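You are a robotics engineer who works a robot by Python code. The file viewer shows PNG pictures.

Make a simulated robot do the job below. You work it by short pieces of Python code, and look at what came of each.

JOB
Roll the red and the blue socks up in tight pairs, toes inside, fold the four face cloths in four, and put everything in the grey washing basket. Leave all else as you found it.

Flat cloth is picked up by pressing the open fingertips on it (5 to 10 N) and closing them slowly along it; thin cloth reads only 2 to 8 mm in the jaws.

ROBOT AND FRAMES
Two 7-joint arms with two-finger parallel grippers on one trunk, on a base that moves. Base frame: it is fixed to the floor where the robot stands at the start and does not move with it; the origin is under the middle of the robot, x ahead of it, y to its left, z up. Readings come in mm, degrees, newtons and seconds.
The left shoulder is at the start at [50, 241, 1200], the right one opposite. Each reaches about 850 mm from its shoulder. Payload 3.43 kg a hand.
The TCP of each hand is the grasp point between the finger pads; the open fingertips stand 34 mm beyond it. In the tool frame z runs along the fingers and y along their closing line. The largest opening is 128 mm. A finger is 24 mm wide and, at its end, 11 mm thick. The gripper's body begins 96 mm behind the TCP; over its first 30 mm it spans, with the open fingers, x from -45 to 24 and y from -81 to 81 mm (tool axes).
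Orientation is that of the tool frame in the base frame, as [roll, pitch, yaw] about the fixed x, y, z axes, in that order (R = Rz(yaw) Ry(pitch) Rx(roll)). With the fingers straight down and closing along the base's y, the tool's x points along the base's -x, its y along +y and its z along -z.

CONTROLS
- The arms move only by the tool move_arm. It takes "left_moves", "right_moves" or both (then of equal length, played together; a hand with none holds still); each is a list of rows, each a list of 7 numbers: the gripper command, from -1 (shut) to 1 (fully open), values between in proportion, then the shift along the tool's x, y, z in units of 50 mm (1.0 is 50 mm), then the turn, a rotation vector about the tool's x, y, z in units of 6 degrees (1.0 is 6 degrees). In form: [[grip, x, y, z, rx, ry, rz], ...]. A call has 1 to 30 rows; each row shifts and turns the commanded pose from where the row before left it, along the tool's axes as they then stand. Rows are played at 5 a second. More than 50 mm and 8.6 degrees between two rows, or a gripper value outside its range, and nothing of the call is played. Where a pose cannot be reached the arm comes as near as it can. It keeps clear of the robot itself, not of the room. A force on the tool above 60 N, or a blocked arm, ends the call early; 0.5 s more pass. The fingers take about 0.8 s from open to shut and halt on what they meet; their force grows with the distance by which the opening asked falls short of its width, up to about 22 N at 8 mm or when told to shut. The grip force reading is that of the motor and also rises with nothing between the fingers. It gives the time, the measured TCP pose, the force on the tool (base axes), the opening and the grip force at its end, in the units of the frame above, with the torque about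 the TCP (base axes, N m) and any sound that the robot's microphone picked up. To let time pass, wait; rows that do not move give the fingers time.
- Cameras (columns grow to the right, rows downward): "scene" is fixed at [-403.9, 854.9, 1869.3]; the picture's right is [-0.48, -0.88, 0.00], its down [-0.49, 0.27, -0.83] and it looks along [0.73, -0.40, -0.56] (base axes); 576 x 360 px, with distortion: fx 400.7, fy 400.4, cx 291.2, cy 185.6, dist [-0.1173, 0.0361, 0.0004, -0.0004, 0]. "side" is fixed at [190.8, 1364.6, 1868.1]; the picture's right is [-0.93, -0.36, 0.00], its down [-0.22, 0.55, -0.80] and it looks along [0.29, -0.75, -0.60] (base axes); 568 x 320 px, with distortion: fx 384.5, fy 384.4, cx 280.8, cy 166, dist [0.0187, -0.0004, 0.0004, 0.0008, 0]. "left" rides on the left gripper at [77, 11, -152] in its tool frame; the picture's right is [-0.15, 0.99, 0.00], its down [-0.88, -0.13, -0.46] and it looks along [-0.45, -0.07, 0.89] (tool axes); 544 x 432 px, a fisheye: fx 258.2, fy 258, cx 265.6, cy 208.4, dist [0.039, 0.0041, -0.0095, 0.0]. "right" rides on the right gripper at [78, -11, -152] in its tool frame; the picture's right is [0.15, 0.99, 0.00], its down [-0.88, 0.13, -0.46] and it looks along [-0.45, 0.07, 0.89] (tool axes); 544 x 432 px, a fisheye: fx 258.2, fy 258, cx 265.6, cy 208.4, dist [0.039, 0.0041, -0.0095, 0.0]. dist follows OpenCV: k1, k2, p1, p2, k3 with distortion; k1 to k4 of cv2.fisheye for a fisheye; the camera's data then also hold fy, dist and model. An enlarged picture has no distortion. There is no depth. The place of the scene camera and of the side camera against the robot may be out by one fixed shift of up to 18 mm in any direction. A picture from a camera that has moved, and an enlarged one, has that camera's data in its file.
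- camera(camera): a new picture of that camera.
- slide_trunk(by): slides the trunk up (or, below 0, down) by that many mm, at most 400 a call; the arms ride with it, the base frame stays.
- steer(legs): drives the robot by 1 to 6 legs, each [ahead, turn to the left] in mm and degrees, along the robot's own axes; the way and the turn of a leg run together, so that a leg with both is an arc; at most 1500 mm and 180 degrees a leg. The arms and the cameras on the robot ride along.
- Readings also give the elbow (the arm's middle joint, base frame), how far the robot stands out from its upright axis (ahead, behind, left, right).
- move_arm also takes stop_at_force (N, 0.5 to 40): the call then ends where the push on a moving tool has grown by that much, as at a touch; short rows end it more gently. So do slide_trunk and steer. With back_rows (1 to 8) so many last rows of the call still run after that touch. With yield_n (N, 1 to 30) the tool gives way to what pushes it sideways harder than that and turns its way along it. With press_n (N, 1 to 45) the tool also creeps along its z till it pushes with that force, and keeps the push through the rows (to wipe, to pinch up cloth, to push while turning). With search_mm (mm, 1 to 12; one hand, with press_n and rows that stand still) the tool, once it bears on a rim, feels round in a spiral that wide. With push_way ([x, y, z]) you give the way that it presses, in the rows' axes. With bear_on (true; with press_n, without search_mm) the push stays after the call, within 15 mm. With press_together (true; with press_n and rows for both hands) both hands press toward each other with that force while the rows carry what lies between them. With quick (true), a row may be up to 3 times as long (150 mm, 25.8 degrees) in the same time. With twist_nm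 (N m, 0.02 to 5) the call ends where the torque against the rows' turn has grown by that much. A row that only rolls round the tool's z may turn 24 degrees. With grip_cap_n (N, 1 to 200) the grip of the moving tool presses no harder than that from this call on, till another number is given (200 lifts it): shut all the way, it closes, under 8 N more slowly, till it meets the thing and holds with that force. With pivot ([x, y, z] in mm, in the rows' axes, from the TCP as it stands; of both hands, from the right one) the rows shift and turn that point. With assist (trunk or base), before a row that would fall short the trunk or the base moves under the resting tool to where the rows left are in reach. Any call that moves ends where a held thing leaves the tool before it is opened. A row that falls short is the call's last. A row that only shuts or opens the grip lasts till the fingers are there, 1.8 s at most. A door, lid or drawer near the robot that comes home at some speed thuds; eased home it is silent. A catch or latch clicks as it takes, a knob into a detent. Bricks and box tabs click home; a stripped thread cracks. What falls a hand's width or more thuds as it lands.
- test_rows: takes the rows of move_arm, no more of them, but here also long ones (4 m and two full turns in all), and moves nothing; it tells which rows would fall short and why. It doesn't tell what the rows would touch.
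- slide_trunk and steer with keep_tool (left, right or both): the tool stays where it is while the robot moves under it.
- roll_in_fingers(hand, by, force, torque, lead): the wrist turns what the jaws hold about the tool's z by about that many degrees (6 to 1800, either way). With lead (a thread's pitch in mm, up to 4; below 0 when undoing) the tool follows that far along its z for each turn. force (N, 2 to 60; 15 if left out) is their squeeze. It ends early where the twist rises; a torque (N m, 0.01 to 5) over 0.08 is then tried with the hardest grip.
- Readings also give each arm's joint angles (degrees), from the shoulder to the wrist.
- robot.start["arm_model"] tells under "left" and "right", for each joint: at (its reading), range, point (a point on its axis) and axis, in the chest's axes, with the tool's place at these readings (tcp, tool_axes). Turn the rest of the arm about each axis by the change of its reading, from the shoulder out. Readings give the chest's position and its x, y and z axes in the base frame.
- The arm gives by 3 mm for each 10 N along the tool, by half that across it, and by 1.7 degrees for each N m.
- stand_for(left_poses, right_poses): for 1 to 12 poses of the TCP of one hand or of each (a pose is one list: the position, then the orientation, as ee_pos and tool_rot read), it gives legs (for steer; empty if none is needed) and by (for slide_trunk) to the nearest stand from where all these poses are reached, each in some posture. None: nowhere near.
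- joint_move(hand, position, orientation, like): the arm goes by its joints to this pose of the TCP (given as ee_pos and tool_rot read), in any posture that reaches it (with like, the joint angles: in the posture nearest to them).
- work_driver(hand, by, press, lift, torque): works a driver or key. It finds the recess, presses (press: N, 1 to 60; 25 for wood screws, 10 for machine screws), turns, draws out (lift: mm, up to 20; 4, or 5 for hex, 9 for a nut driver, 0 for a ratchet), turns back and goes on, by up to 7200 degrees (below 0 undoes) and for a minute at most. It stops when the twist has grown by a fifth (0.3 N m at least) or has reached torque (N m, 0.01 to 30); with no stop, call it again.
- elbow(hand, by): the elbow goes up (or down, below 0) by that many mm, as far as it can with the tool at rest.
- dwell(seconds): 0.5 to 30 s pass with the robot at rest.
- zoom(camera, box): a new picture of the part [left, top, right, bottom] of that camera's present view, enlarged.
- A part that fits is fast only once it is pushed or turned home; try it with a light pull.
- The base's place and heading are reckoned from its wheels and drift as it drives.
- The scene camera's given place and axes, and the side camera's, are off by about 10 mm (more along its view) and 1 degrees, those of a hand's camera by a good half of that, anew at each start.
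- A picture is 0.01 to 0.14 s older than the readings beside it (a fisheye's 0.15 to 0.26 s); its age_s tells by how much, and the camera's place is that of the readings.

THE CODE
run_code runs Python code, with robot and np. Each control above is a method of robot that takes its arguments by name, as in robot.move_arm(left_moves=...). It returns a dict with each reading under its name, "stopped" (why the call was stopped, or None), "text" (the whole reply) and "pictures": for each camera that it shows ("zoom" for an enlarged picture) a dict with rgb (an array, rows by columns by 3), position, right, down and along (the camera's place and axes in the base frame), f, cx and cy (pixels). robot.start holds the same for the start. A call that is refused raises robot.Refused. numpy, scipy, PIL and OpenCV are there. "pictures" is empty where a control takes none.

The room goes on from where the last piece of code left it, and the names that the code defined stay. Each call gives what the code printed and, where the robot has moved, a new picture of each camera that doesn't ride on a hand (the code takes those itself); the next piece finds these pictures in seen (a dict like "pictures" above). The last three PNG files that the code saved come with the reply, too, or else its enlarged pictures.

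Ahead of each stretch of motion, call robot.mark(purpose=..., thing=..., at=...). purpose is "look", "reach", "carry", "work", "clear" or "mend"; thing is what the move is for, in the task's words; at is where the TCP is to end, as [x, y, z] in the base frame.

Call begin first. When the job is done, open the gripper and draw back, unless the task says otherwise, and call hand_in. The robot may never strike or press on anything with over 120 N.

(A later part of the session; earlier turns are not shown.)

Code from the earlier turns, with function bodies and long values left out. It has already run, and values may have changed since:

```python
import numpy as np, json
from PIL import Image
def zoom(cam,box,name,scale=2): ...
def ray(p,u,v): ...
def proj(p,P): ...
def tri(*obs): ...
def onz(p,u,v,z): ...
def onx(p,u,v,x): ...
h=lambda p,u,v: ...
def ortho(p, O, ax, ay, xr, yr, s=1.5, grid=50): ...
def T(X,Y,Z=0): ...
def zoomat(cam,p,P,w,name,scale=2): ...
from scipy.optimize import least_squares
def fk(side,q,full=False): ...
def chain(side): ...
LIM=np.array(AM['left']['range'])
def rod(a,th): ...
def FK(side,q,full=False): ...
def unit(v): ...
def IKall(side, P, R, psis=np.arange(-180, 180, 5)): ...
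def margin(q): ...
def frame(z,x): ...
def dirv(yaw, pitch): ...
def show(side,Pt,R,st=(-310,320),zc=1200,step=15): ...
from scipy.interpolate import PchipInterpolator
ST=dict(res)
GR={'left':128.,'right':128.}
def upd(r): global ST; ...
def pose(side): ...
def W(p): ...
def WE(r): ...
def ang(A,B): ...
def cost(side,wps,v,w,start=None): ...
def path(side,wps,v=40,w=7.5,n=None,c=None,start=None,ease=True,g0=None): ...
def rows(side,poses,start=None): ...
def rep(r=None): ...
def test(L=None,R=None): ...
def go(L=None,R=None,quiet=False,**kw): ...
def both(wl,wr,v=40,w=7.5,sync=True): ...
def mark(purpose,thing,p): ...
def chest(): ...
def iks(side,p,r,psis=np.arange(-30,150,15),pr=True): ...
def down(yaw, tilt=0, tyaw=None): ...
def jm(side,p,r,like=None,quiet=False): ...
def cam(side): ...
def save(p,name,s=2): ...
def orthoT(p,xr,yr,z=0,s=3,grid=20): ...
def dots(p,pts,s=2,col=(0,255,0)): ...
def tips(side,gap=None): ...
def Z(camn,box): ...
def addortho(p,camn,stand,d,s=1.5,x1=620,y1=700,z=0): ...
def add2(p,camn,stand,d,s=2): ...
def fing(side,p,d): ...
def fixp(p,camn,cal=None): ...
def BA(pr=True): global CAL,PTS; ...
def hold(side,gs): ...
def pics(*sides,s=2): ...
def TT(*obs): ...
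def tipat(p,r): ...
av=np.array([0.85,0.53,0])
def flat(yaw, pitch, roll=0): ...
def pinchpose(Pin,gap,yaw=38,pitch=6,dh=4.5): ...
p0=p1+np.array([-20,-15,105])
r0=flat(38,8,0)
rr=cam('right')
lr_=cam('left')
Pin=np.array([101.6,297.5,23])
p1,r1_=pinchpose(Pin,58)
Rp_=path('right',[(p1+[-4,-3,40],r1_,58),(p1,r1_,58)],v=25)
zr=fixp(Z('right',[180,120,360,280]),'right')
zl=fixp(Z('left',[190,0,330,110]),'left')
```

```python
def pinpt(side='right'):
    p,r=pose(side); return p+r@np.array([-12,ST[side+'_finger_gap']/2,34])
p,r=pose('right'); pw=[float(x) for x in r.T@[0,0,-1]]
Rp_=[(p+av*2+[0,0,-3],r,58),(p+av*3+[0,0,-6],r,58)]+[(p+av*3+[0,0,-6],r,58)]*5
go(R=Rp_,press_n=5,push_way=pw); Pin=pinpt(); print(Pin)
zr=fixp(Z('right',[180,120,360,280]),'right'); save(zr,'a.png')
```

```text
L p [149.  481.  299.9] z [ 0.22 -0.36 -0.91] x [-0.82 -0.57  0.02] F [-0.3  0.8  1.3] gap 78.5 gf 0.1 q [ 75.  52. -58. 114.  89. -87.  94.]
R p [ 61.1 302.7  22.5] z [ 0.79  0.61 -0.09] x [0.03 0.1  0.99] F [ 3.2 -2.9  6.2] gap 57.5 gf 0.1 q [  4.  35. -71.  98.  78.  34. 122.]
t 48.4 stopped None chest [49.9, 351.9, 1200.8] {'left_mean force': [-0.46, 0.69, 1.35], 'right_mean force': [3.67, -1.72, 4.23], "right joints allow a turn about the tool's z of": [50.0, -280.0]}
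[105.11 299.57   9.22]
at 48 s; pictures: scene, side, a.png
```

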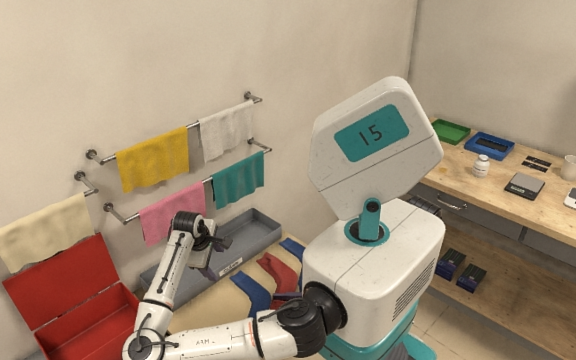

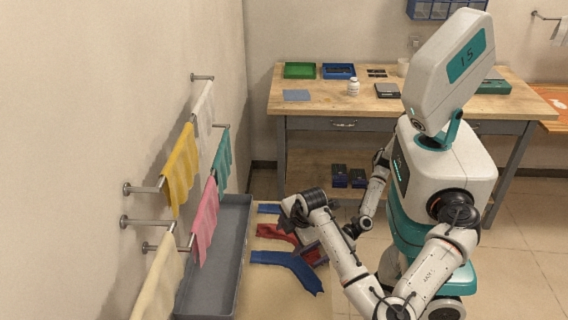

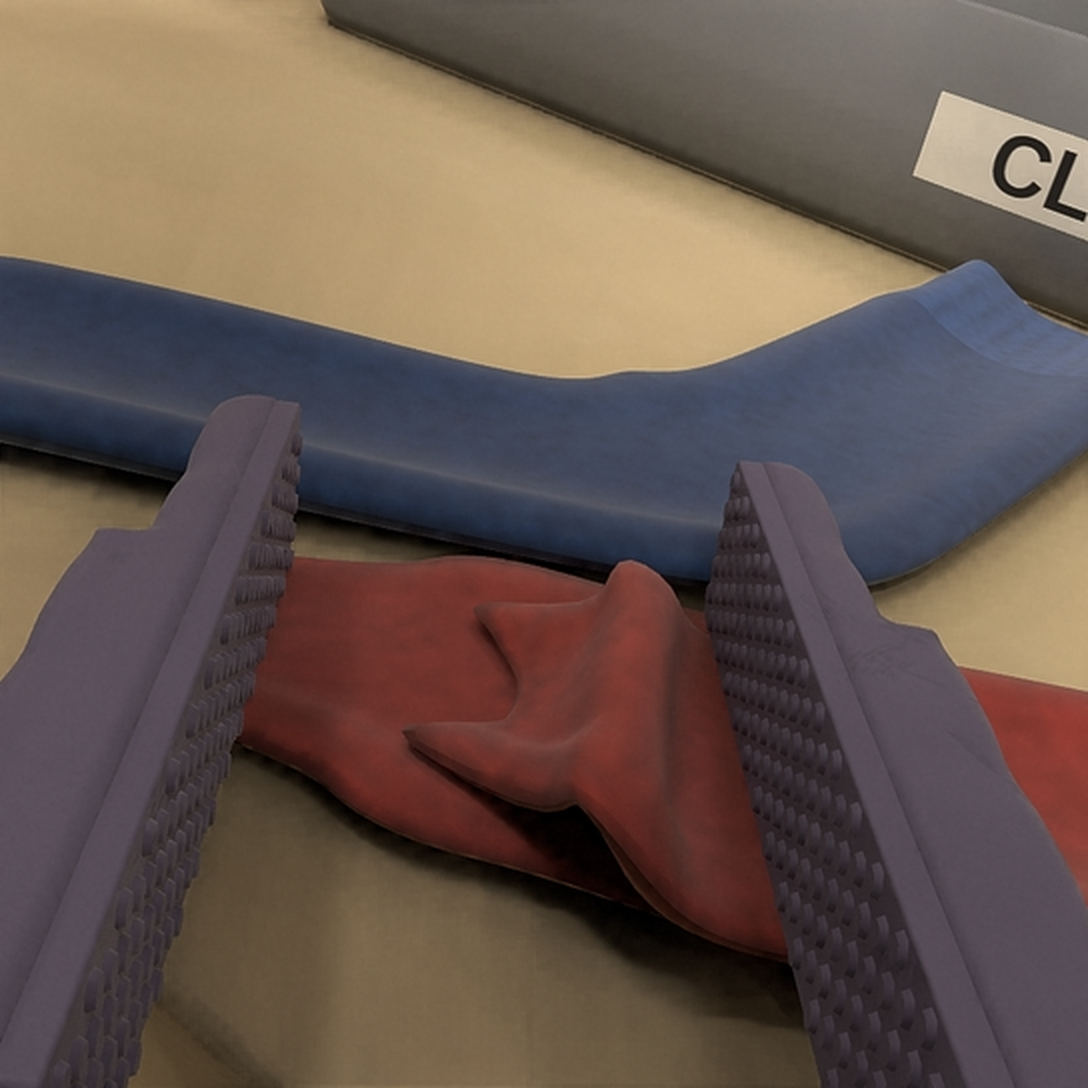

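```python
def closing(g0,dh=3.5,step=7,gend=8):
    p,r=pose('right'); Pin=p+r@np.array([-12,g0/2,34]); out=[]
    roll0=np.degrees(np.arcsin(r[2,1]))
    gs=list(np.arange(g0-step,gend,-step))+[gend]
    cmd=gs[:-1]+[0,0,0,0]; tr=[g0]+gs+[gend]*2
    for c,g in zip(cmd,tr):
        ro=max(roll0,np.degrees(np.arcsin(dh/(g+11))))-roll0
        R=r@rod([0,0,1],np.radians(-ro)); out.append((Pin-R@np.array([-12,g/2,34]),R,c))
    return out
Rp_=closing(57.5); p,r=pose('right'); pw=[float(x) for x in r.T@[0,0,-1]]
mark('work','red socks',Rp_[-1][0])
go(R=Rp_,press_n=4,push_way=pw); print(pinpt())
zr=fixp(Z('right',[180,120,360,280]),'right'); save(zr,'a.png')
zl=fixp(Z('left',[190,0,330,110]),'left'); save(zl,'b.png')
```

```text
L p [149.  481.3 300.2] z [ 0.22 -0.36 -0.91] x [-0.82 -0.57  0.02] F [-0.2  0.8  1.3] gap 78.5 gf 0.1 q [ 75.  52. -58. 114.  89. -87.  94.]
R p [ 74.7 286.   22.4] z [ 0.79  0.61 -0.09] x [-0.04  0.2   0.98] F [-0.   1.2  4.1] gap 8.5 gf 3.8 q [  6.  37. -70.  97.  76.  34. 119.]
t 51.2 stopped None chest [49.7, 352.2, 1200.8] {'left_mean force': [-0.53, 0.71, 1.31], 'right_mean force': [-0.65, 0.74, 3.9], "right joints allow a turn about the tool's z of": [50.0, -360.0]}
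[104.62 301.05   8.45]
at 51 s; pictures: scene, side, a.png, b.png
```

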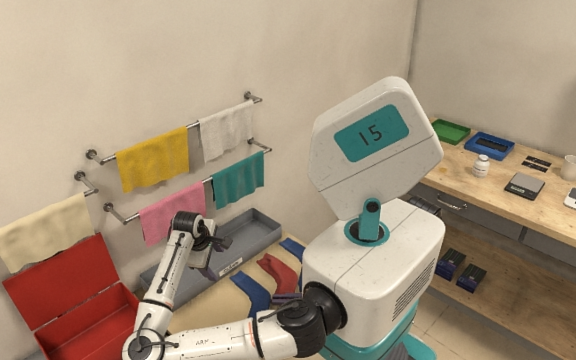

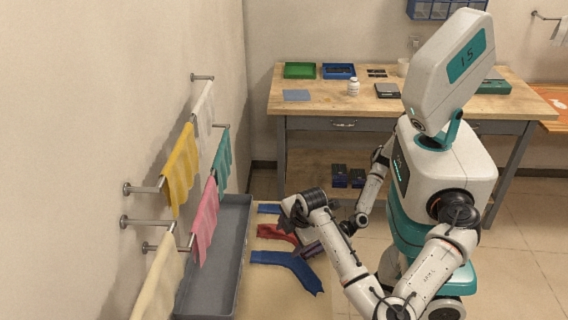

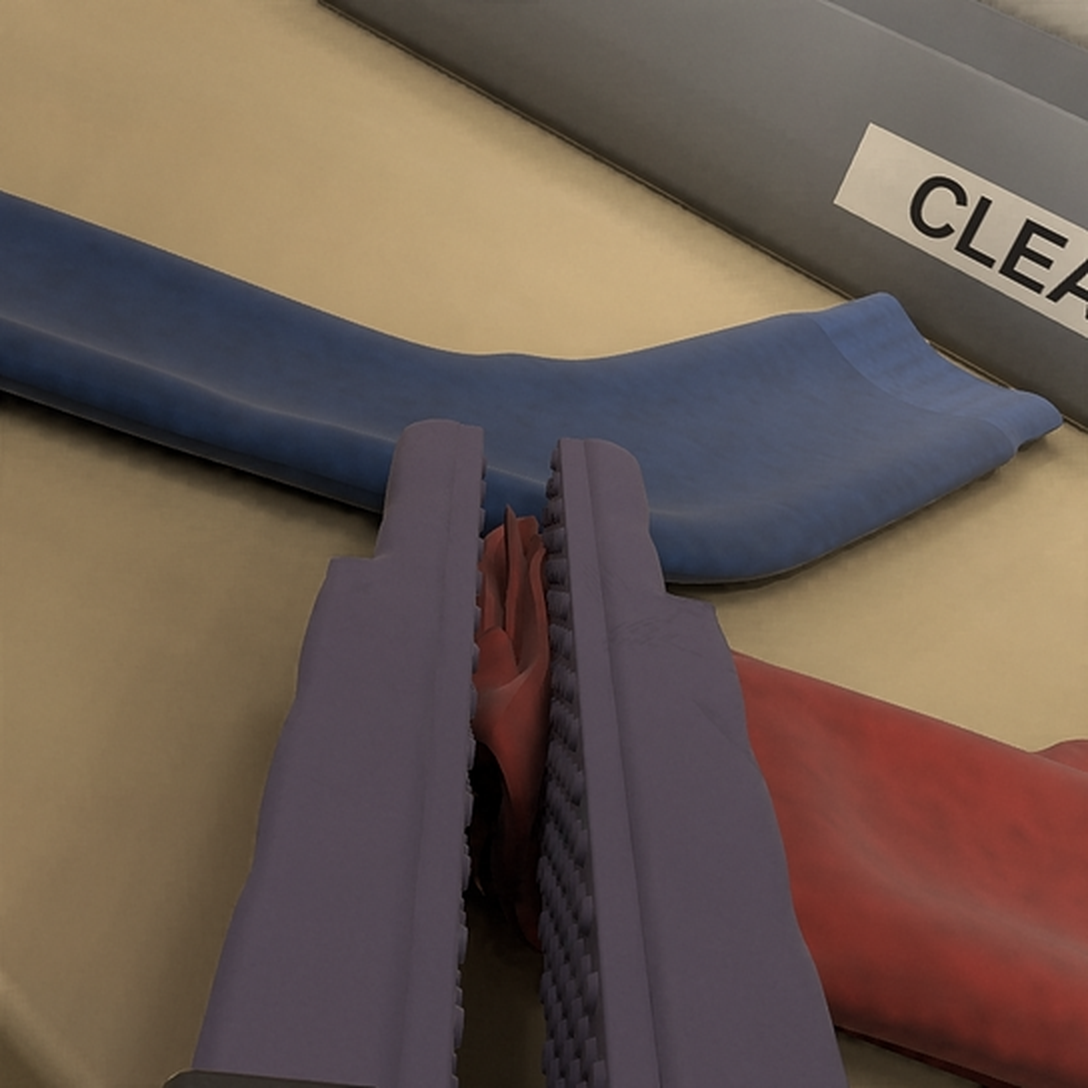

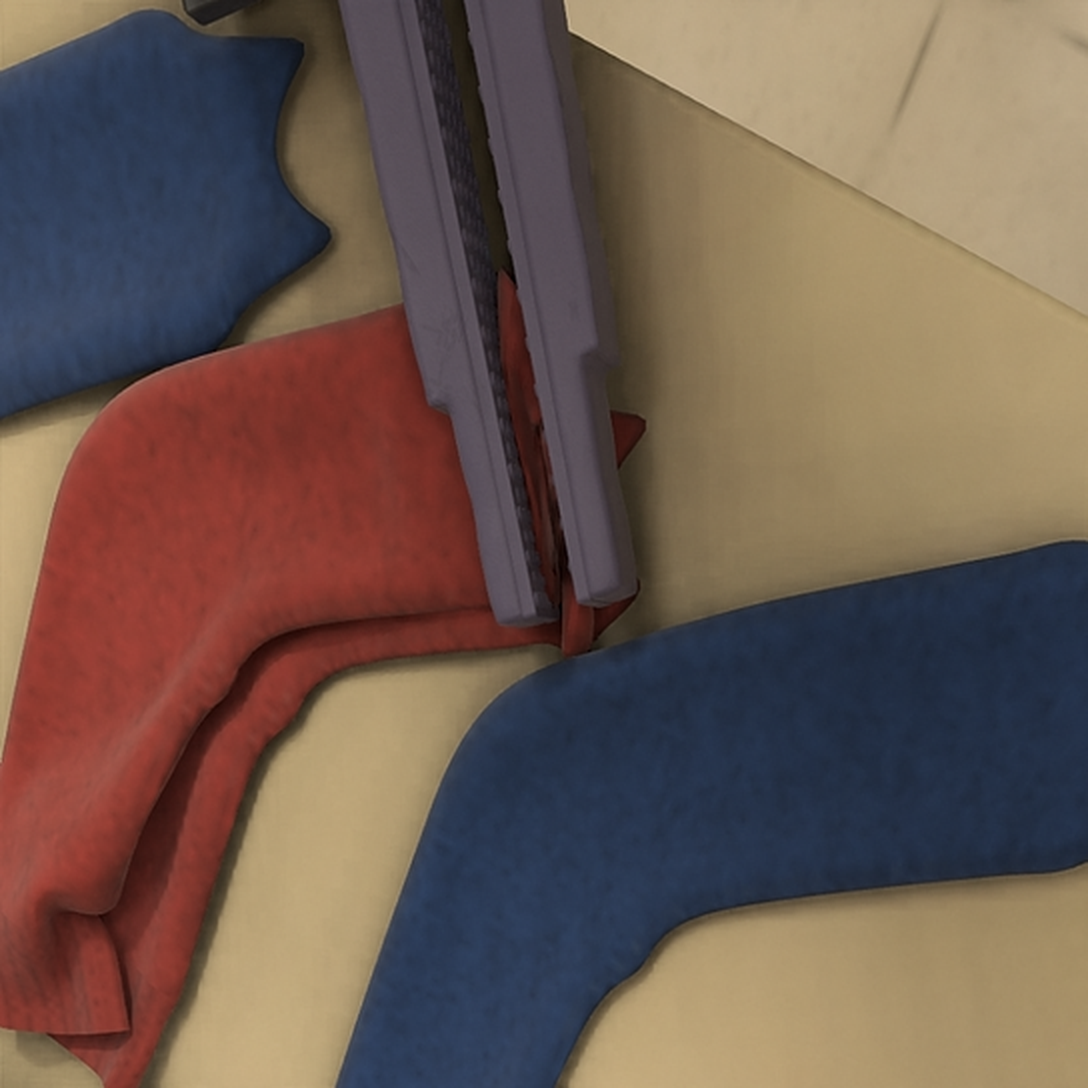

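```python
def FKT(side,q):
    c,A=chest(); P,R,pts,_=FK(side,q,True); return A@P+c,A@R,[A@x+c for x in pts]
def rollof(r):
    r0=frame(r[:,2],[0,0,1]); x=r0.T@r[:,0]; return -np.degrees(np.arctan2(x[1],x[0]))
def straight(p,d,q0=(-10,30,-45,125),q5=0,q6=0,wd=300):
    def f(x):
        P,R,_=FKT('right',list(x)+[q5,q6,0]); return np.r_[P-p,(R[:,2]-d)*wd]
    s=least_squares(f,q0,bounds=(LIM[:4,0]+4,LIM[:4,1]-4)); q=list(s.x)+[q5,q6,0]; P,R,pts=FKT('right',q)
    return s.x,P,R,pts
for p,d in (([100,260,340],dirv(42,-20)),([110,270,340],dirv(40,-20)),([130,260,340],dirv(35,-20)),([130,240,340],dirv(40,-20)),([100,260,330],dirv(48,-15)),([100,260,300],dirv(50,-5)),([100,250,300],dirv(52,0))):
    x,P,R,pts=straight(np.array(p),d); z=R[:,2]
    print(p,x.round(0),P.round(0),'yaw',np.degrees(np.arctan2(z[1],z[0])).round(0),'up',np.degrees(np.arcsin(z[2])).round(0),'roll0',rollof(R).round(0),'elb',pts[3].round(0))
print(rollof(pose('right')[1]))
```

```text
[100, 260, 340] [ -9.  31. -26. 135.] [100. 260. 340.] yaw 42.0 up 20.0 roll0 -156.0 elb [-285.  -75.  175.]
[110, 270, 340] [ -8.  26. -27. 132.] [110. 269. 337.] yaw 40.0 up 21.0 roll0 -160.0 elb [-282.  -54.  165.]
[130, 260, 340] [ -9.  22. -25. 130.] [130. 258. 335.] yaw 36.0 up 22.0 roll0 -163.0 elb [-285.  -31.  155.]
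[130, 240, 340] [ -6.  31. -23. 132.] [130. 241. 341.] yaw 40.0 up 20.0 roll0 -153.0 elb [-268.  -80.  177.]
[100, 260, 330] [ -4.  41. -28. 134.] [100. 260. 329.] yaw 48.0 up 15.0 roll0 -146.0 elb [-257. -121.  205.]
[100, 260, 300] [  0.  51. -33. 133.] [101. 252. 293.] yaw 52.0 up 7.0 roll0 -138.0 elb [-240. -159.  243.]
[100, 250, 300] [  7.  61. -36. 134.] [101. 239. 294.] yaw 55.0 up 2.0 roll0 -130.0 elb [-222. -189.  286.]
10.578720661352728
at 51 s; pictures: none, as the robot has not moved
```

```python
p,r=pose('right')
pt=np.array([115,255,340.]); rt=flat(41,-20,12)
iks('right',pt,rt,[0,15,30,45,60,75])
Rp_=path('right',[(p+[3,-4,35],flat(38,3,11),0),([108,256,170],flat(39,-8,12),0),(pt,rt,0)],v=28)
test(R=Rp_)
```

```text
right [115. 255. 340.]
    0 [-16.  -0.  -7. 133.  83. -32.  96.] elb [-328.   78.  143.] m 11
    0 [-16.  -0.  -7. 133. -97.  32. -84.] elb [-328.   78.  143.] m 11
    15 [-14.  13. -14. 133.  86. -18.  99.] elb [-312.    9.  147.] m 11
    15 [-14.  13. -14. 133. -94.  18. -81.] elb [-312.    9.  147.] m 11
    30 [ -9.  26. -22. 133.  89.  -5. 103.] elb [-286.  -55.  165.] m 11
    30 [ -9.  26. -22. 133. -91.   5. -77.] elb [-286.  -55.  165.] m 11
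    45 [ -2.  38. -33. 133. -88.  -9. -75.] elb [-250. -108.  195.] m 11
    45 [ -2.  38. -33. 133.  92.   9. 105.] elb [-250. -108.  195.] m 11
    60 [ 10.  49. -47. 133. -85. -23. -72.] elb [-207. -147.  235.] m 11
    60 [ 10.  49. -47. 133.  95.  23. 108.] elb [-207. -147.  235.] m 11
    75 [ 29.  56. -69. 133. -82. -37. -69.] elb [-160. -170.  283.] m 11
    75 [ 29.  56. -69. 133.  98.  37. 111.] elb [-160. -170.  283.] m 11
test 13 rows: every row is in reach
at 51 s; pictures: scene, side
```

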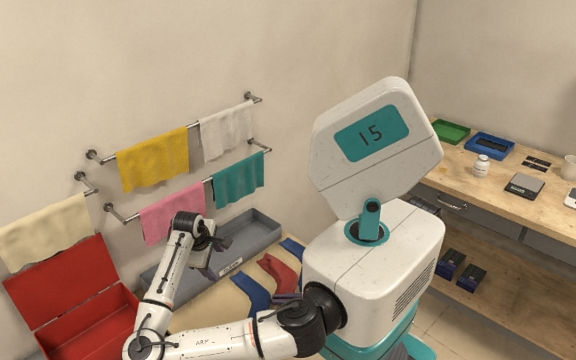

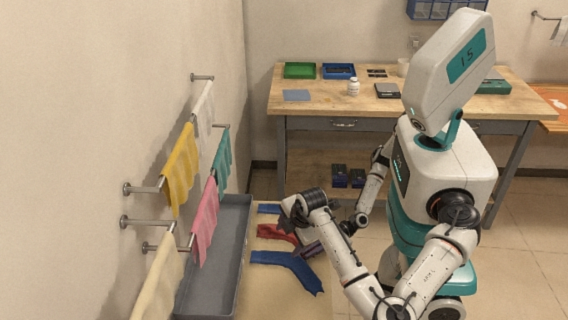

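```python
def zat(camn,P,w,name,s=2):
    base=cam(camn); H,Wd=base['rgb'].shape[:2]; u,v=proj(fixp(base,camn),[W(P)])[0]
    hh=w if camn in('left','right') else w*H/Wd
    u=np.clip(u,w/2,Wd-w/2); v=np.clip(v,hh/2,H-hh/2)
    z=fixp(Z(camn,[u-w/2,v-hh/2,u+w/2,v+hh/2]),camn); save(z,name,s); return z
mark('work','red socks',pt)
go(R=Rp_)
P=pics('left')
zat('side',[120,260,230],170,'b.png'); zat('scene',[120,260,230],190,'c.png');
```

```text
L p [149.5 481.  300.2] z [ 0.22 -0.36 -0.91] x [-0.82 -0.57  0.02] F [0.  1.5 1.3] gap 78.5 gf 0.0 q [ 75.  52. -58. 114.  89. -87.  94.]
R p [117.1 258.5 335.6] z [0.71 0.63 0.33] x [-0.38 -0.05  0.92] F [ 4.9 -4.  -6.3] gap 8.5 gf 3.9 q [ 16.  51. -54. 132.  97.  27. 107.]
t 54.2 stopped None chest [50.3, 352.2, 1201.1] {"right joints allow a turn about the tool's z of": [140.0, -280.0]}
at 55 s; pictures: scene, side, a.png, b.png, c.png
```

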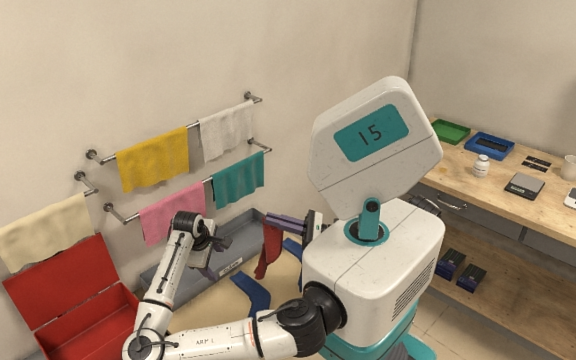

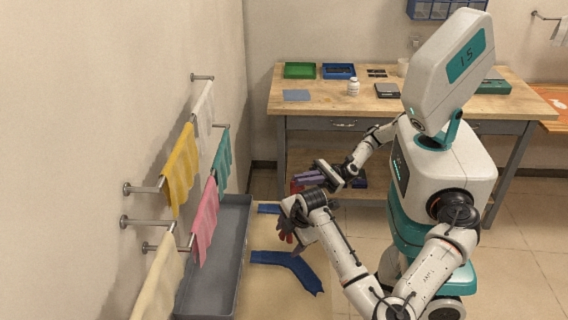

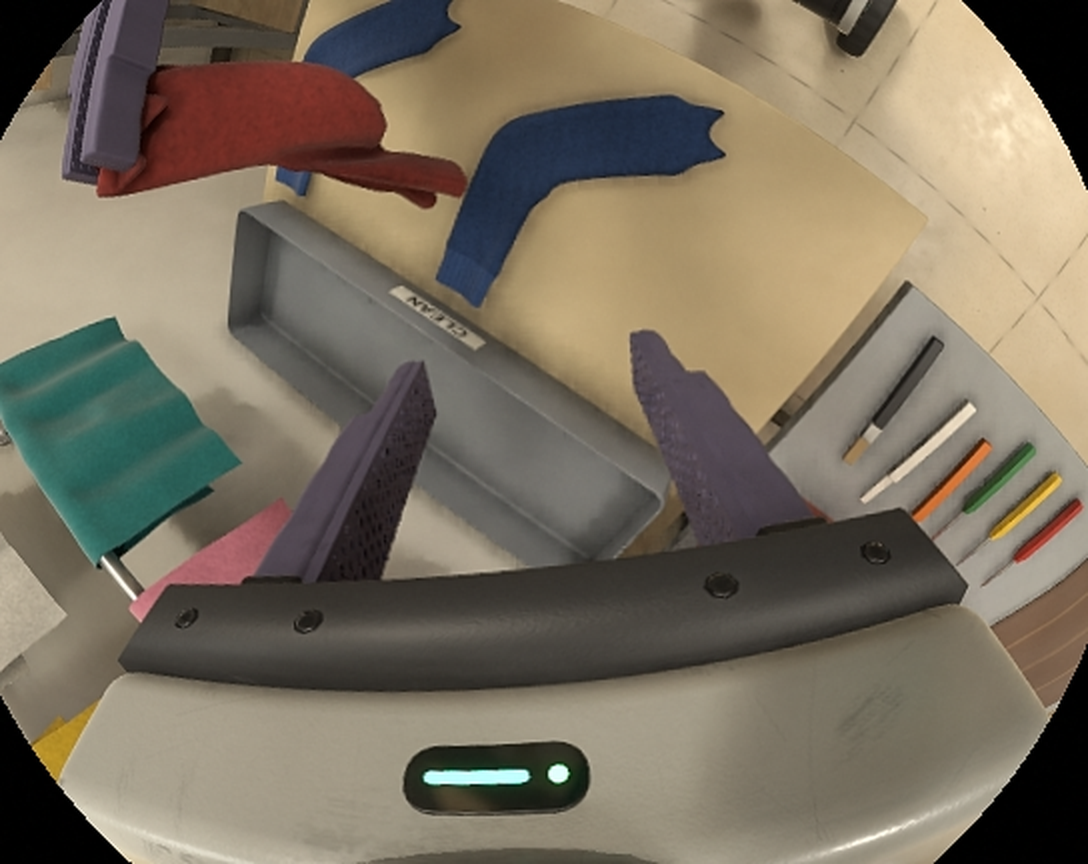

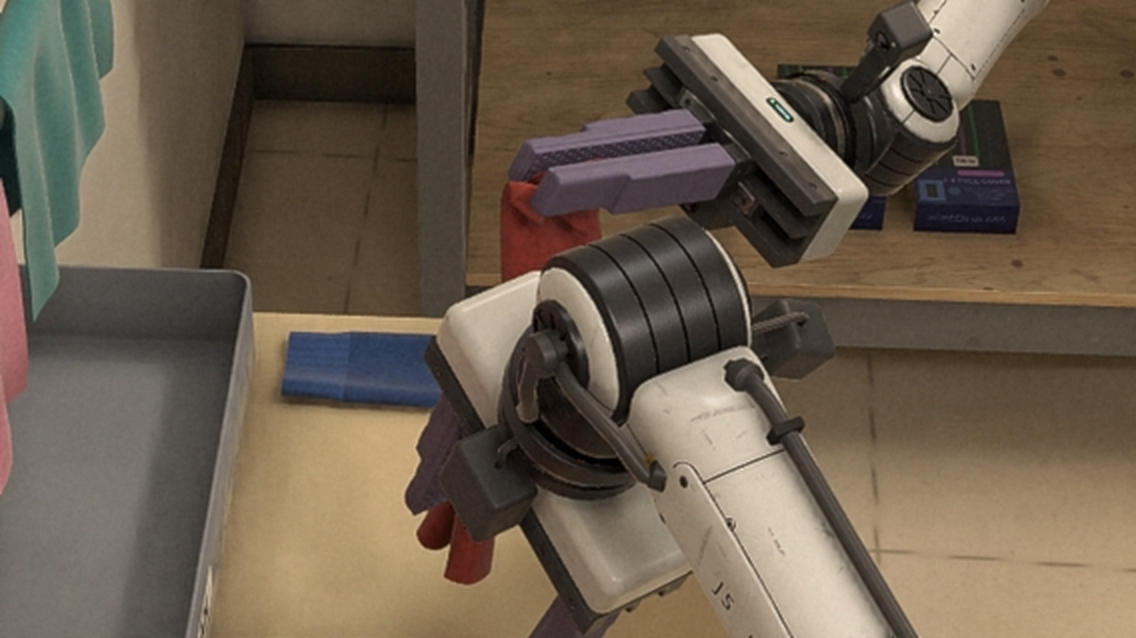

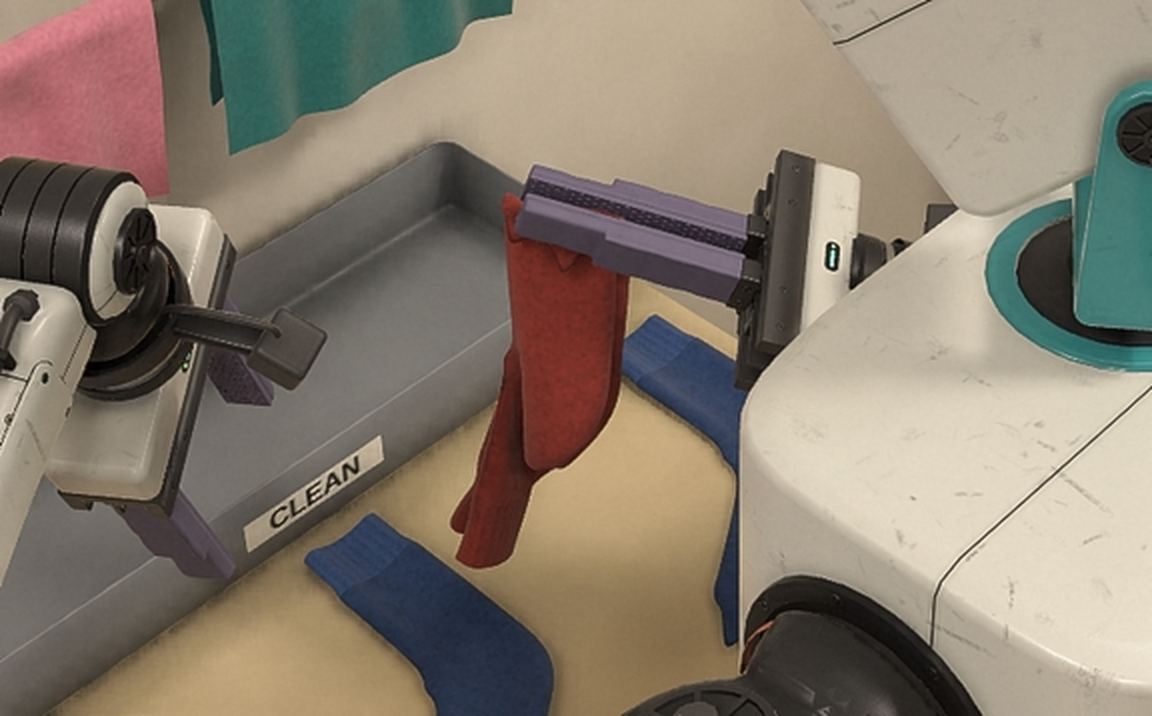

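```python
def spin(deg,step=15,dp=(0,0,0),dpitch=0):
    p,r=pose('right'); n=int(np.ceil(abs(deg)/step)); out=[]
    ax=unit(np.cross(r[:,2],[0,0,1]))
    for i in range(1,n+1):
        t=i/n; out.append((p+np.array(dp)*t,rod(ax,np.radians(dpitch*t))@r@rod([0,0,1],np.radians(-deg*t)),GR['right']))
    return out
Rp_=spin(180); test(R=Rp_)
go(R=Rp_)
zat('left',[120,260,290],190,'a.png'); zat('side',[120,260,300],100,'b.png'); zat('scene',[120,260,260],130,'c.png');
```

```text
test 12 rows: every row is in reach
L p [149.5 481.  300. ] z [ 0.22 -0.36 -0.91] x [-0.82 -0.57  0.02] F [0.  1.5 1.3] gap 78.5 gf 0.1 q [ 75.  52. -58. 114.  89. -87.  94.]
R p [117.2 258.6 335.1] z [0.71 0.62 0.33] x [ 0.38  0.05 -0.92] F [ 4.7 -1.8 -4.8] gap 4.8 gf 20.6 q [ 28.  55. -67. 133.  99.  36. -72.]
t 60.3 stopped None chest [50.4, 352.2, 1200.2] {"right joints allow a turn about the tool's z of": [320.0, -100.0]}
at 61 s; pictures: scene, side, a.png, b.png, c.png
```

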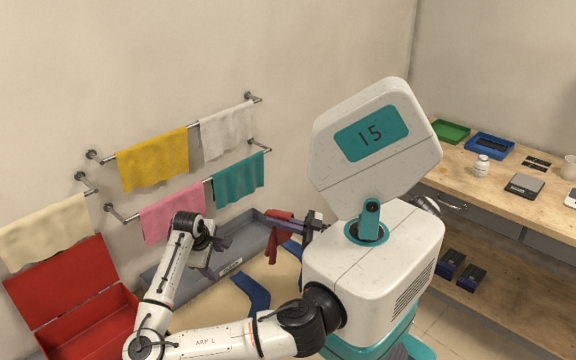

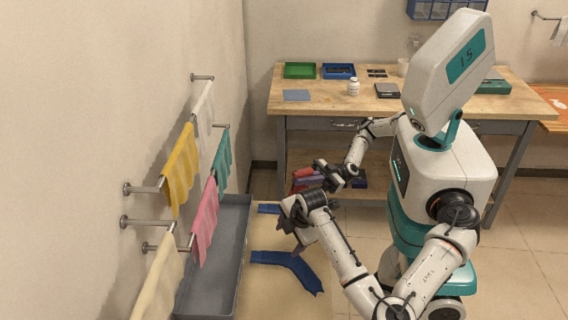

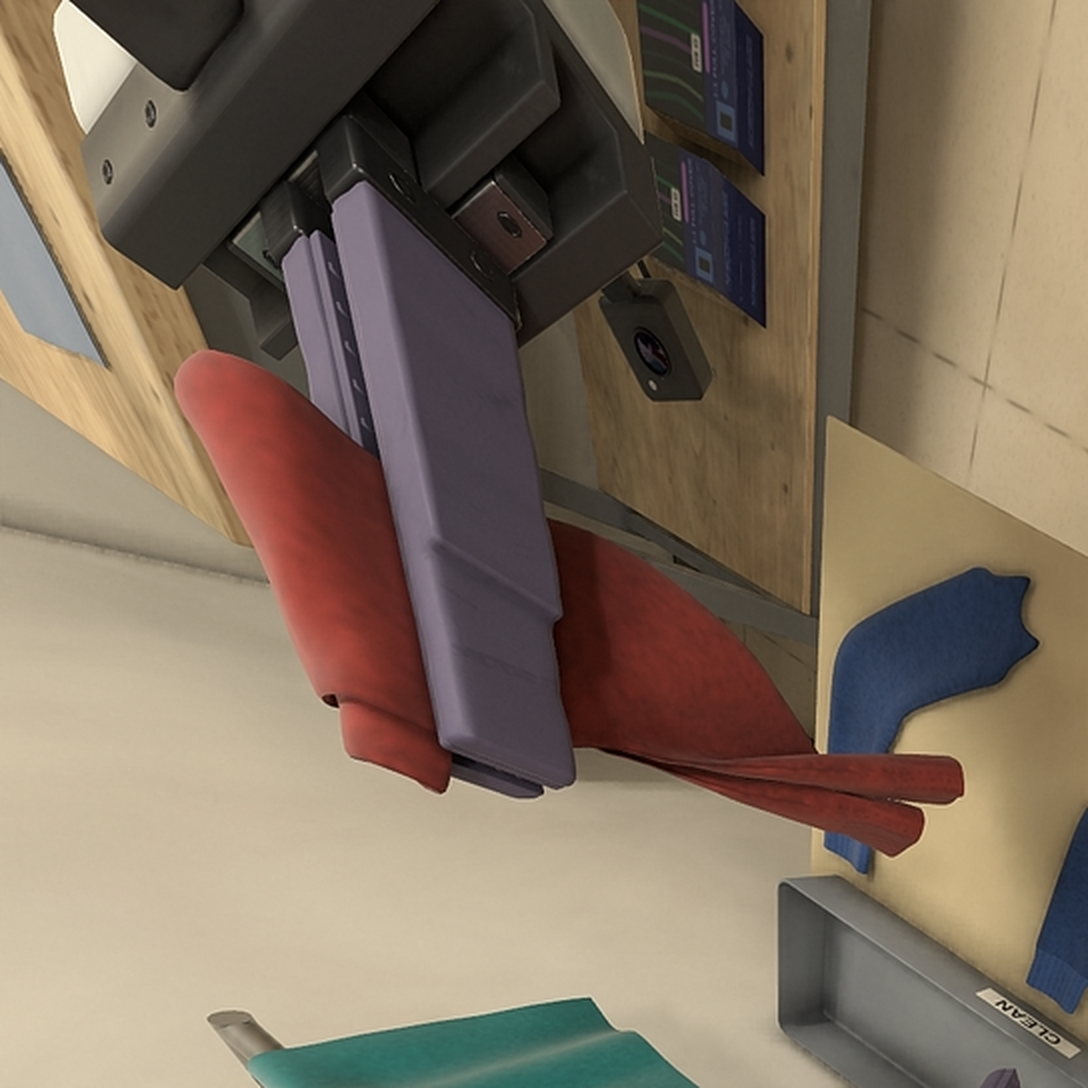

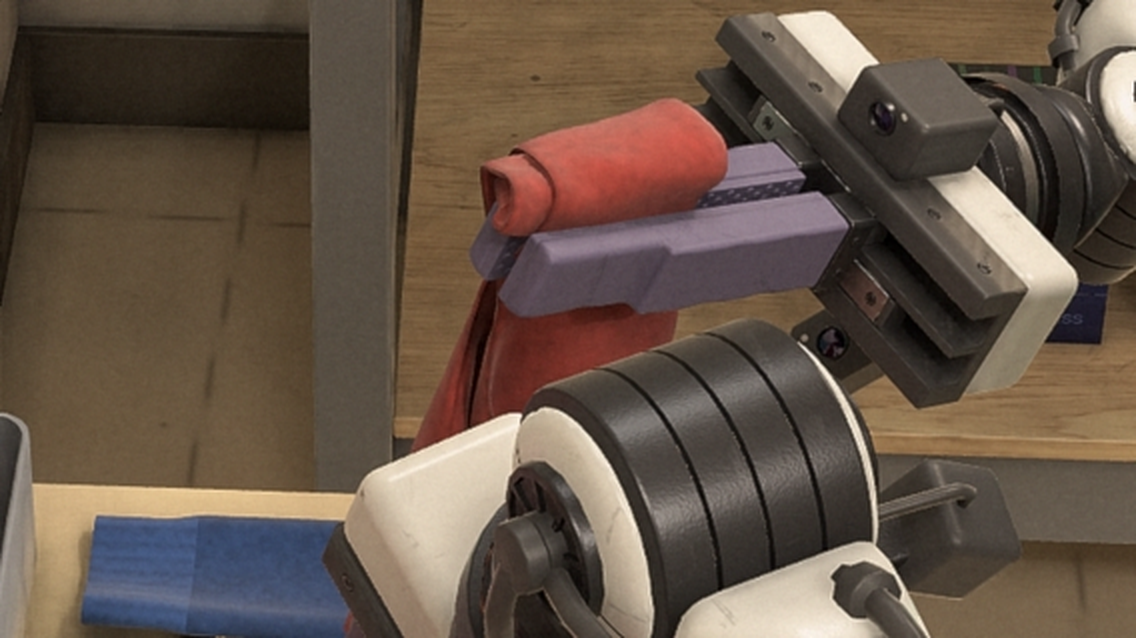

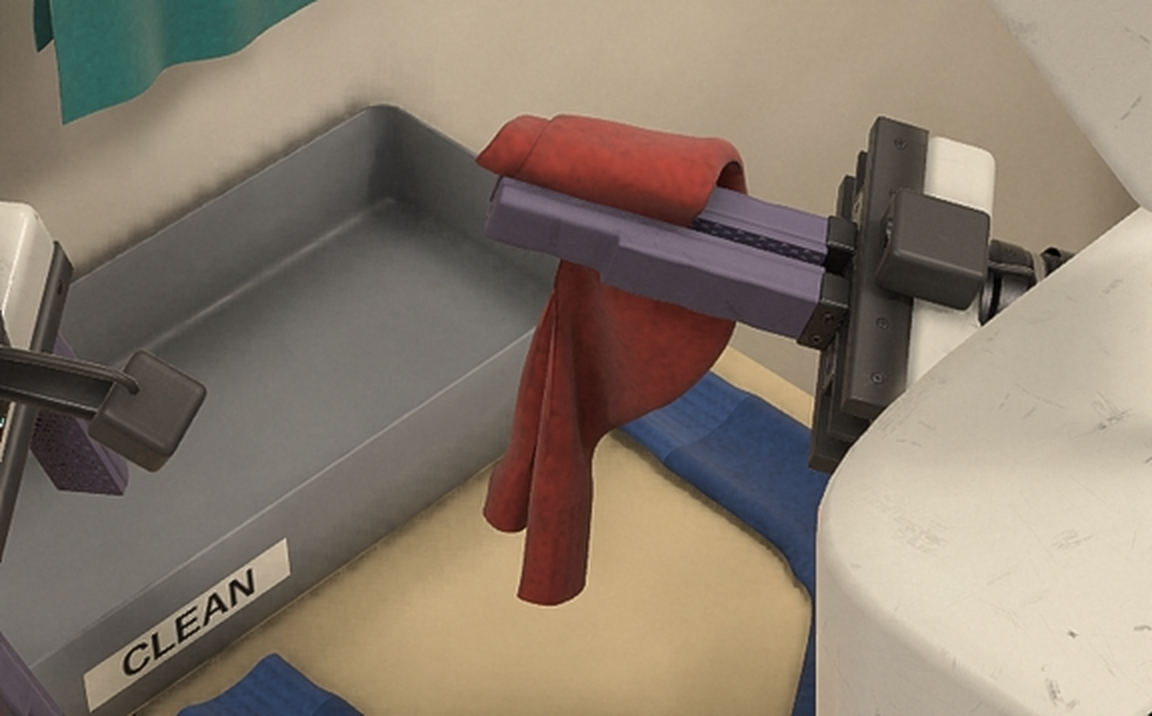

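```python
def jpath(q0,q1,n=6):
    for t in np.linspace(0,1,n):
        q=np.array(q0)*(1-t)+np.array(q1)*t; P,R,_=FKT('right',q); z=R[:,2]
        print('  ',P.round(0),'yaw',np.degrees(np.arctan2(z[1],z[0])).round(0),'up',np.degrees(np.arcsin(z[2])).round(0),'roll',rollof(R).round(0))
def jq(side,q,quiet=False):
    P,R,_=FKT(side,q); return jm(side,P,R,like=q,quiet=quiet)
q0=ST['right_joint angles']
x,P,R,pts=straight(np.array([110,258,330]),dirv(46,-14),q5=50,q6=8); q1=list(x)+[50,8,-167]; print(np.round(q1))
jpath(q0,q1)
x,P,R,pts=straight(np.array([110,258,320]),dirv(48,-10),q5=-159,q6=-6); q2=list(x)+[-159,-6,-168]; print(np.round(q2))
jpath(q1,q2)
```

```text
[  -1.   46.  -33.  131.   50.    8. -167.]
   [117. 259. 335.] yaw 41.0 up 19.0 roll -167.0
   [106. 266. 348.] yaw 45.0 up 22.0 roll -140.0
   [ 99. 270. 353.] yaw 48.0 up 24.0 roll -111.0
   [ 97. 269. 350.] yaw 50.0 up 23.0 roll -83.0
   [101. 263. 338.] yaw 50.0 up 21.0 roll -54.0
   [110. 250. 320.] yaw 48.0 up 17.0 roll -26.0
[  -0.   48.  -31.  130. -159.   -6. -168.]
   [110. 250. 320.] yaw 48.0 up 17.0 roll -26.0
   [101. 261. 306.] yaw 52.0 up 13.0 roll 17.0
   [106. 260. 290.] yaw 52.0 up 9.0 roll 59.0
   [116. 250. 287.] yaw 49.0 up 8.0 roll 102.0
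   [120. 243. 298.] yaw 48.0 up 11.0 roll 144.0
   [111. 247. 309.] yaw 51.0 up 13.0 roll -173.0
at 61 s; pictures: none, as the robot has not moved
```

```python
x,P,R,pts=straight(np.array([112,255,322]),dirv(46,-11),q5=50,q6=8,wd=500); q1=list(x)+[50,8,-167]; print(np.round(q1)); jpath(q0,q1,3)
mark('work','red socks',P)
jq('right',q1)
zat('left',[120,260,290],150,'a.png'); zat('side',[120,260,300],100,'b.png'); zat('scene',[120,260,280],110,'c.png');
```

```text
[  -2.   49.  -31.  130.   50.    8. -167.]
   [117. 259. 335.] yaw 41.0 up 19.0 roll -167.0
   [100. 262. 343.] yaw 49.0 up 22.0 roll -96.0
   [111. 236. 301.] yaw 48.0 up 13.0 roll -24.0
Traceback (most recent call last):
  File "code32", line 4, in <module>
    jq('right',q1)
    ~~^^^^^^^^^^^^
  File "code31", line 7, in jq
    P,R,_=FKT(side,q); return jm(side,P,R,like=q,quiet=quiet)
                              ~~^^^^^^^^^^^^^^^^^^^^^^^^^^^^^
  File "code12", line 5, in jm
    o=upd(robot.joint_move(**kw))
          ~~~~~~~~~~~~~~~~^^^^^^
Refused: it found no way there; nothing moved
at 61 s; pictures: scene, side
```

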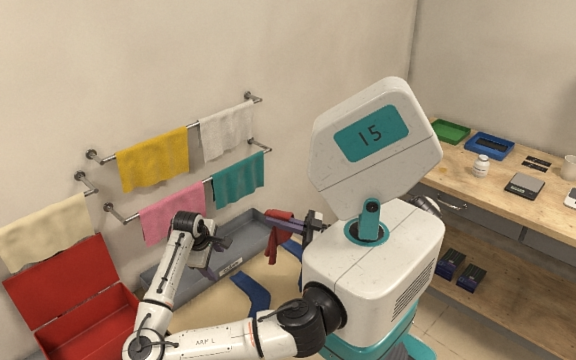

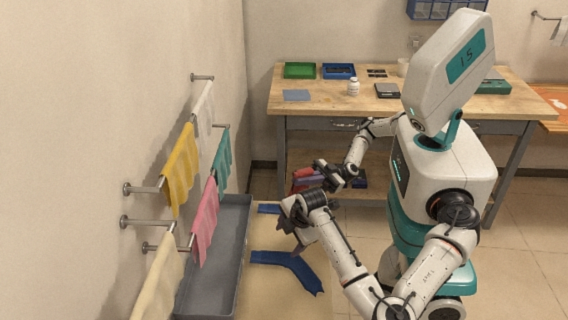

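```python
x,P,R,pts=straight(np.array([112,255,325]),dirv(46,-13),q5=15,q6=8,wd=500); q1=list(x)+[15,8,-130]; print(np.round(q1)); jpath(q0,q1,5)
P,R,_=FKT('right',q1)
print(robot.stand_for(right_poses=[W(P)+WE(R)])['text'])
try:
    jq('right',q1)
    zat('left',[120,260,290],150,'a.png'); zat('side',[120,260,300],100,'b.png'); zat('scene',[120,260,280],110,'c.png')
except robot.Refused as e: print('refused',e)
```

```text
[  -6.   44.  -27.  129.   15.    8. -130.]
   [117. 259. 335.] yaw 41.0 up 19.0 roll -167.0
   [ 96. 268. 359.] yaw 48.0 up 26.0 roll -133.0
   [ 84. 271. 359.] yaw 53.0 up 26.0 roll -98.0
   [ 90. 263. 338.] yaw 53.0 up 22.0 roll -63.0
   [111. 236. 303.] yaw 48.0 up 15.0 roll -29.0
legs: []
by: 0.0
refused it found no way there; nothing moved
at 61 s; pictures: scene, side
```

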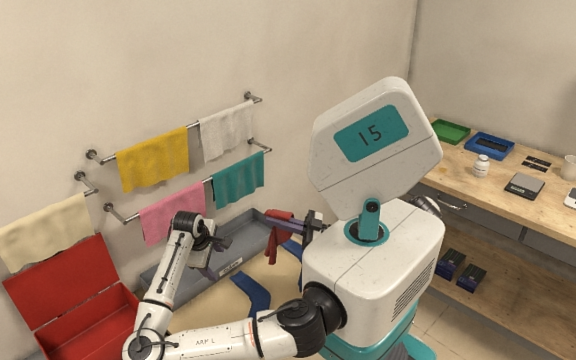

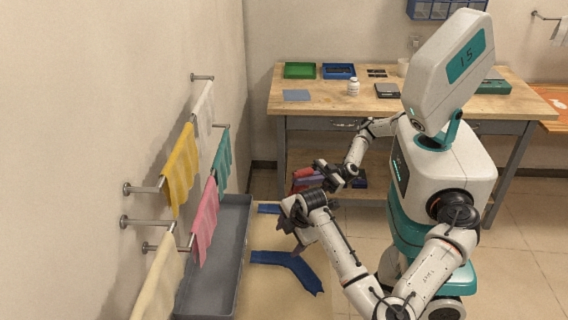

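```python
def jposes(qs,dmax=8.0,start=None):
    # dense joint path -> rows of at most dmax degrees
    qs=np.array(qs,float); out=[]; p,r=start or pose('right')
    s=np.r_[0,np.cumsum(np.abs(np.diff(qs,axis=0)).max(1))]; I=PchipInterpolator(s,qs)
    for u in np.linspace(0,s[-1],1200)[1:]:
        P,R,_=FKT('right',I(u))
        if ang(r,R)>=dmax or np.linalg.norm(P-p)>35: out.append((P,R,GR['right'])); p,r=P,R
    if ang(r,R)>1: out.append((P,R,GR['right']))
    return out
def desc(ps,k=3):
    for P,R,g in ps[k-1::k]:
        z=R[:,2]; print('  ',P.round(0),'yaw',np.degrees(np.arctan2(z[1],z[0])).round(0),'up',np.degrees(np.arcsin(z[2])).round(0),'roll',rollof(R).round(0))
def conept(q5,q6,q7,up,psi,guess,pxy=(110,258)):
    # forearm placed so that the tool has this tilt; swivel psi; TCP near pxy
    c,A=chest(); S=np.array([50,-241.2,0])
    def f(x):
        P,R,pts,_=FK('right',list(x)+[q5,q6,q7],True); u=unit(pts[5]-S); dn=np.array([-0.3,0,-1.]); dn=unit(dn-u*(dn@u)); out=-np.cross(u,dn)
        e=pts[3]-S; ps=np.degrees(np.arctan2(e@out,e@dn)); Pt=A@P+c
        return np.r_[(ps-psi)*5,(np.degrees(np.arcsin(R[2,2]))-up)*10,(Pt[:2]-pxy)*0.3]
    s=least_squares(f,guess[:4],bounds=(LIM[:4,0]+4,np.minimum(LIM[:4,1]-4,[170,147,147,133]))); return list(s.x)+[q5,q6,q7]
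for psi in (60,72):
  for b in (20,30):
    qs=[q0]
    for q5,q7,up in ((60,-110,14),(15,-140,12),(-30,-155,10),(-75,-160,8),(-120,-162,5),(-155,-165,0)):
        qs.append(conept(q5,b,q7,up,psi,qs[-1]))
    ps=jposes(qs); print(psi,b,len(ps)); desc(ps,6)
    # long test rows
    print(robot.test_rows(right_moves=rows('right',ps[1::2]))['text'])
```

```text
60 20 45
   [107. 263. 258.] yaw 45.0 up 15.0 roll -118.0
   [115. 254. 236.] yaw 48.0 up 14.0 roll -68.0
   [110. 258. 220.] yaw 55.0 up 12.0 roll -17.0
   [111. 257. 279.] yaw 63.0 up 12.0 roll 32.0
   [113. 260. 365.] yaw 69.0 up 9.0 roll 82.0
   [106. 260. 483.] yaw 69.0 up 8.0 roll 132.0
   [147. 276. 421.] yaw 57.0 up 5.0 roll 177.0
every row is in reach
60 30 50
   [109. 261. 205.] yaw 39.0 up 14.0 roll -119.0
   [116. 254. 171.] yaw 44.0 up 14.0 roll -69.0
   [109. 259. 155.] yaw 55.0 up 12.0 roll -18.0
   [109. 258. 266.] yaw 68.0 up 14.0 roll 33.0
   [132. 259. 364.] yaw 75.0 up 6.0 roll 82.0
   [139. 265. 562.] yaw 74.0 up 5.0 roll 131.0
   [124. 260. 661.] yaw 63.0 up 8.0 roll 177.0
   [169. 272. 457.] yaw 51.0 up 3.0 roll -167.0
every row is in reach
72 20 50
   [109. 262. 299.] yaw 50.0 up 16.0 roll -116.0
   [111. 256. 293.] yaw 56.0 up 15.0 roll -66.0
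   [109. 257. 301.] yaw 63.0 up 13.0 roll -16.0
   [138. 261. 374.] yaw 71.0 up 11.0 roll 34.0
   [140. 262. 560.] yaw 75.0 up 11.0 roll 84.0
   [110. 257. 665.] yaw 72.0 up 9.0 roll 132.0
   [111. 259. 671.] yaw 63.0 up 8.0 roll 179.0
   [157. 268. 470.] yaw 55.0 up 3.0 roll -156.0
every row is in reach
72 30 56
   [112. 259. 237.] yaw 45.0 up 14.0 roll -117.0
   [110. 257. 221.] yaw 53.0 up 15.0 roll -66.0
   [110. 258. 215.] yaw 63.0 up 13.0 roll -16.0
   [192. 264. 327.] yaw 72.0 up 10.0 roll 33.0
   [221. 267. 542.] yaw 76.0 up 10.0 roll 72.0
   [153. 265. 747.] yaw 76.0 up 10.0 roll 110.0
   [119. 257. 805.] yaw 65.0 up 7.0 roll 154.0
   [102. 267. 714.] yaw 58.0 up 8.0 roll -162.0
   [168. 264. 517.] yaw 49.0 up 2.0 roll -147.0
every row is in reach
at 61 s; pictures: scene, side
```

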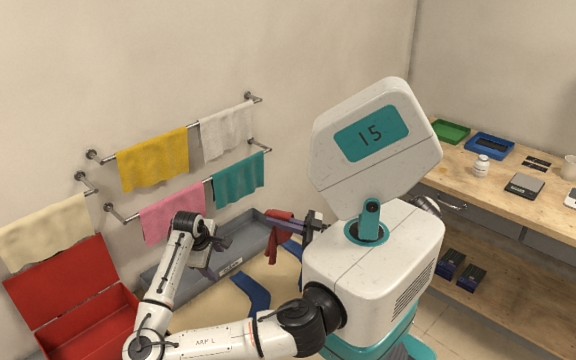

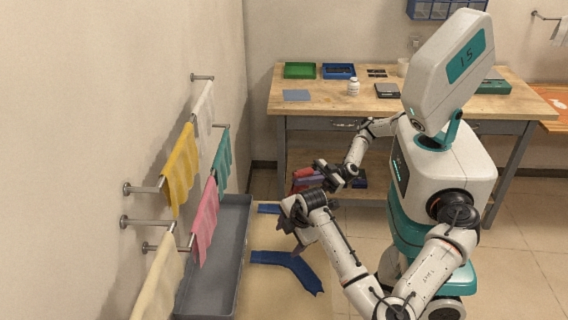

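```python
print(robot.test_rows(right_moves=rows('right',spin(340,step=20)))['text'])
cands={}
for psi in (45,55,62):
  for b in (4,8,12):
    qs=[q0]
    for q5,q7,up in ((65,-110,15),(20,-140,13),(-30,-155,10),(-75,-160,8),(-120,-162,5),(-155,-165,2)):
        qs.append(conept(q5,b if q5<60 else (b+36)/2,q7,up,psi,qs[-1]))
    ps=jposes(qs); Pz=np.array([p[0] for p in ps]); cands[psi,b]=ps
    print(psi,b,len(ps),Pz.min(0).round(0),Pz.max(0).round(0),round(rollof(ps[-1][1])),robot.test_rows(right_moves=rows('right',ps[1::2]))['text'][:150])
```

```text
right hand would fall short: row 6, 7, 8, 9, 10, 11, 12, 13, 14, 15 (row 6: joint 3, 7 at its end (1 is at the shoulder); short by 1.0 mm and 3.0 degrees; another posture of the arm reaches the last pose; with assist the robot looks for a place from which the rows are in reach)
45 4 42 [108. 257. 217.] [116. 268. 310.] 166 every row is in reach
45 8 42 [108. 257. 225.] [117. 267. 309.] 169 every row is in reach
45 12 42 [106. 256. 218.] [118. 267. 308.] 171 every row is in reach
55 4 42 [109. 258. 247.] [117. 262. 316.] 176 every row is in reach
55 8 43 [109. 257. 237.] [118. 262. 314.] 179 every row is in reach
55 12 43 [108. 257. 228.] [126. 265. 337.] -178 every row is in reach
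62 4 43 [109. 258. 263.] [117. 260. 350.] -176 every row is in reach
62 8 44 [109. 258. 252.] [123. 265. 364.] -172 every row is in reach
62 12 44 [108. 257. 241.] [135. 270. 400.] -168 every row is in reach
at 61 s; pictures: scene, side
```

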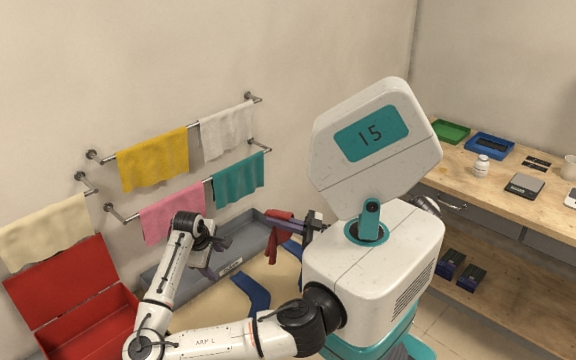

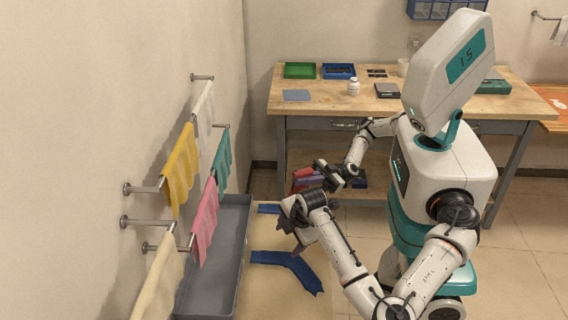

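```python
ps=cands[55,8]; desc(ps[:17],4)
mark('work','red socks',ps[16][0])
go(R=ps[:17])
def views(P=None):
    P=pose('right')[0] if P is None else np.array(P)
    return zat('left',P-[0,0,20],150,'a.png'), zat('side',P-[0,0,20],100,'b.png'), zat('scene',P-[0,0,30],110,'c.png')
V=views()
```

```text
[112. 261. 255.] yaw 39.0 up 16.0 roll -136.0
   [111. 258. 244.] yaw 41.0 up 15.0 roll -102.0
   [111. 260. 266.] yaw 47.0 up 15.0 roll -69.0
   [110. 259. 283.] yaw 51.0 up 13.0 roll -35.0
L p [149.4 481.2 299.9] z [ 0.22 -0.36 -0.91] x [-0.82 -0.57  0.02] F [0.7 1.5 1.3] gap 78.5 gf 0.0 q [ 75.  52. -58. 114.  89. -87.  94.]
R p [110.5 258.2 286.2] z [0.61 0.76 0.23] x [ 0.23 -0.45  0.87] F [ 4.2 -2.9 -5.7] gap 4.4 gf 19.4 q [   9.   53.  -47.  127.   61.   15. -174.]
t 65.3 stopped None chest [50.4, 352.2, 1200.6] {"right joints allow a turn about the tool's z of": [360.0, -120.0]}
at 66 s; pictures: scene, side, a.png, b.png, c.png
```

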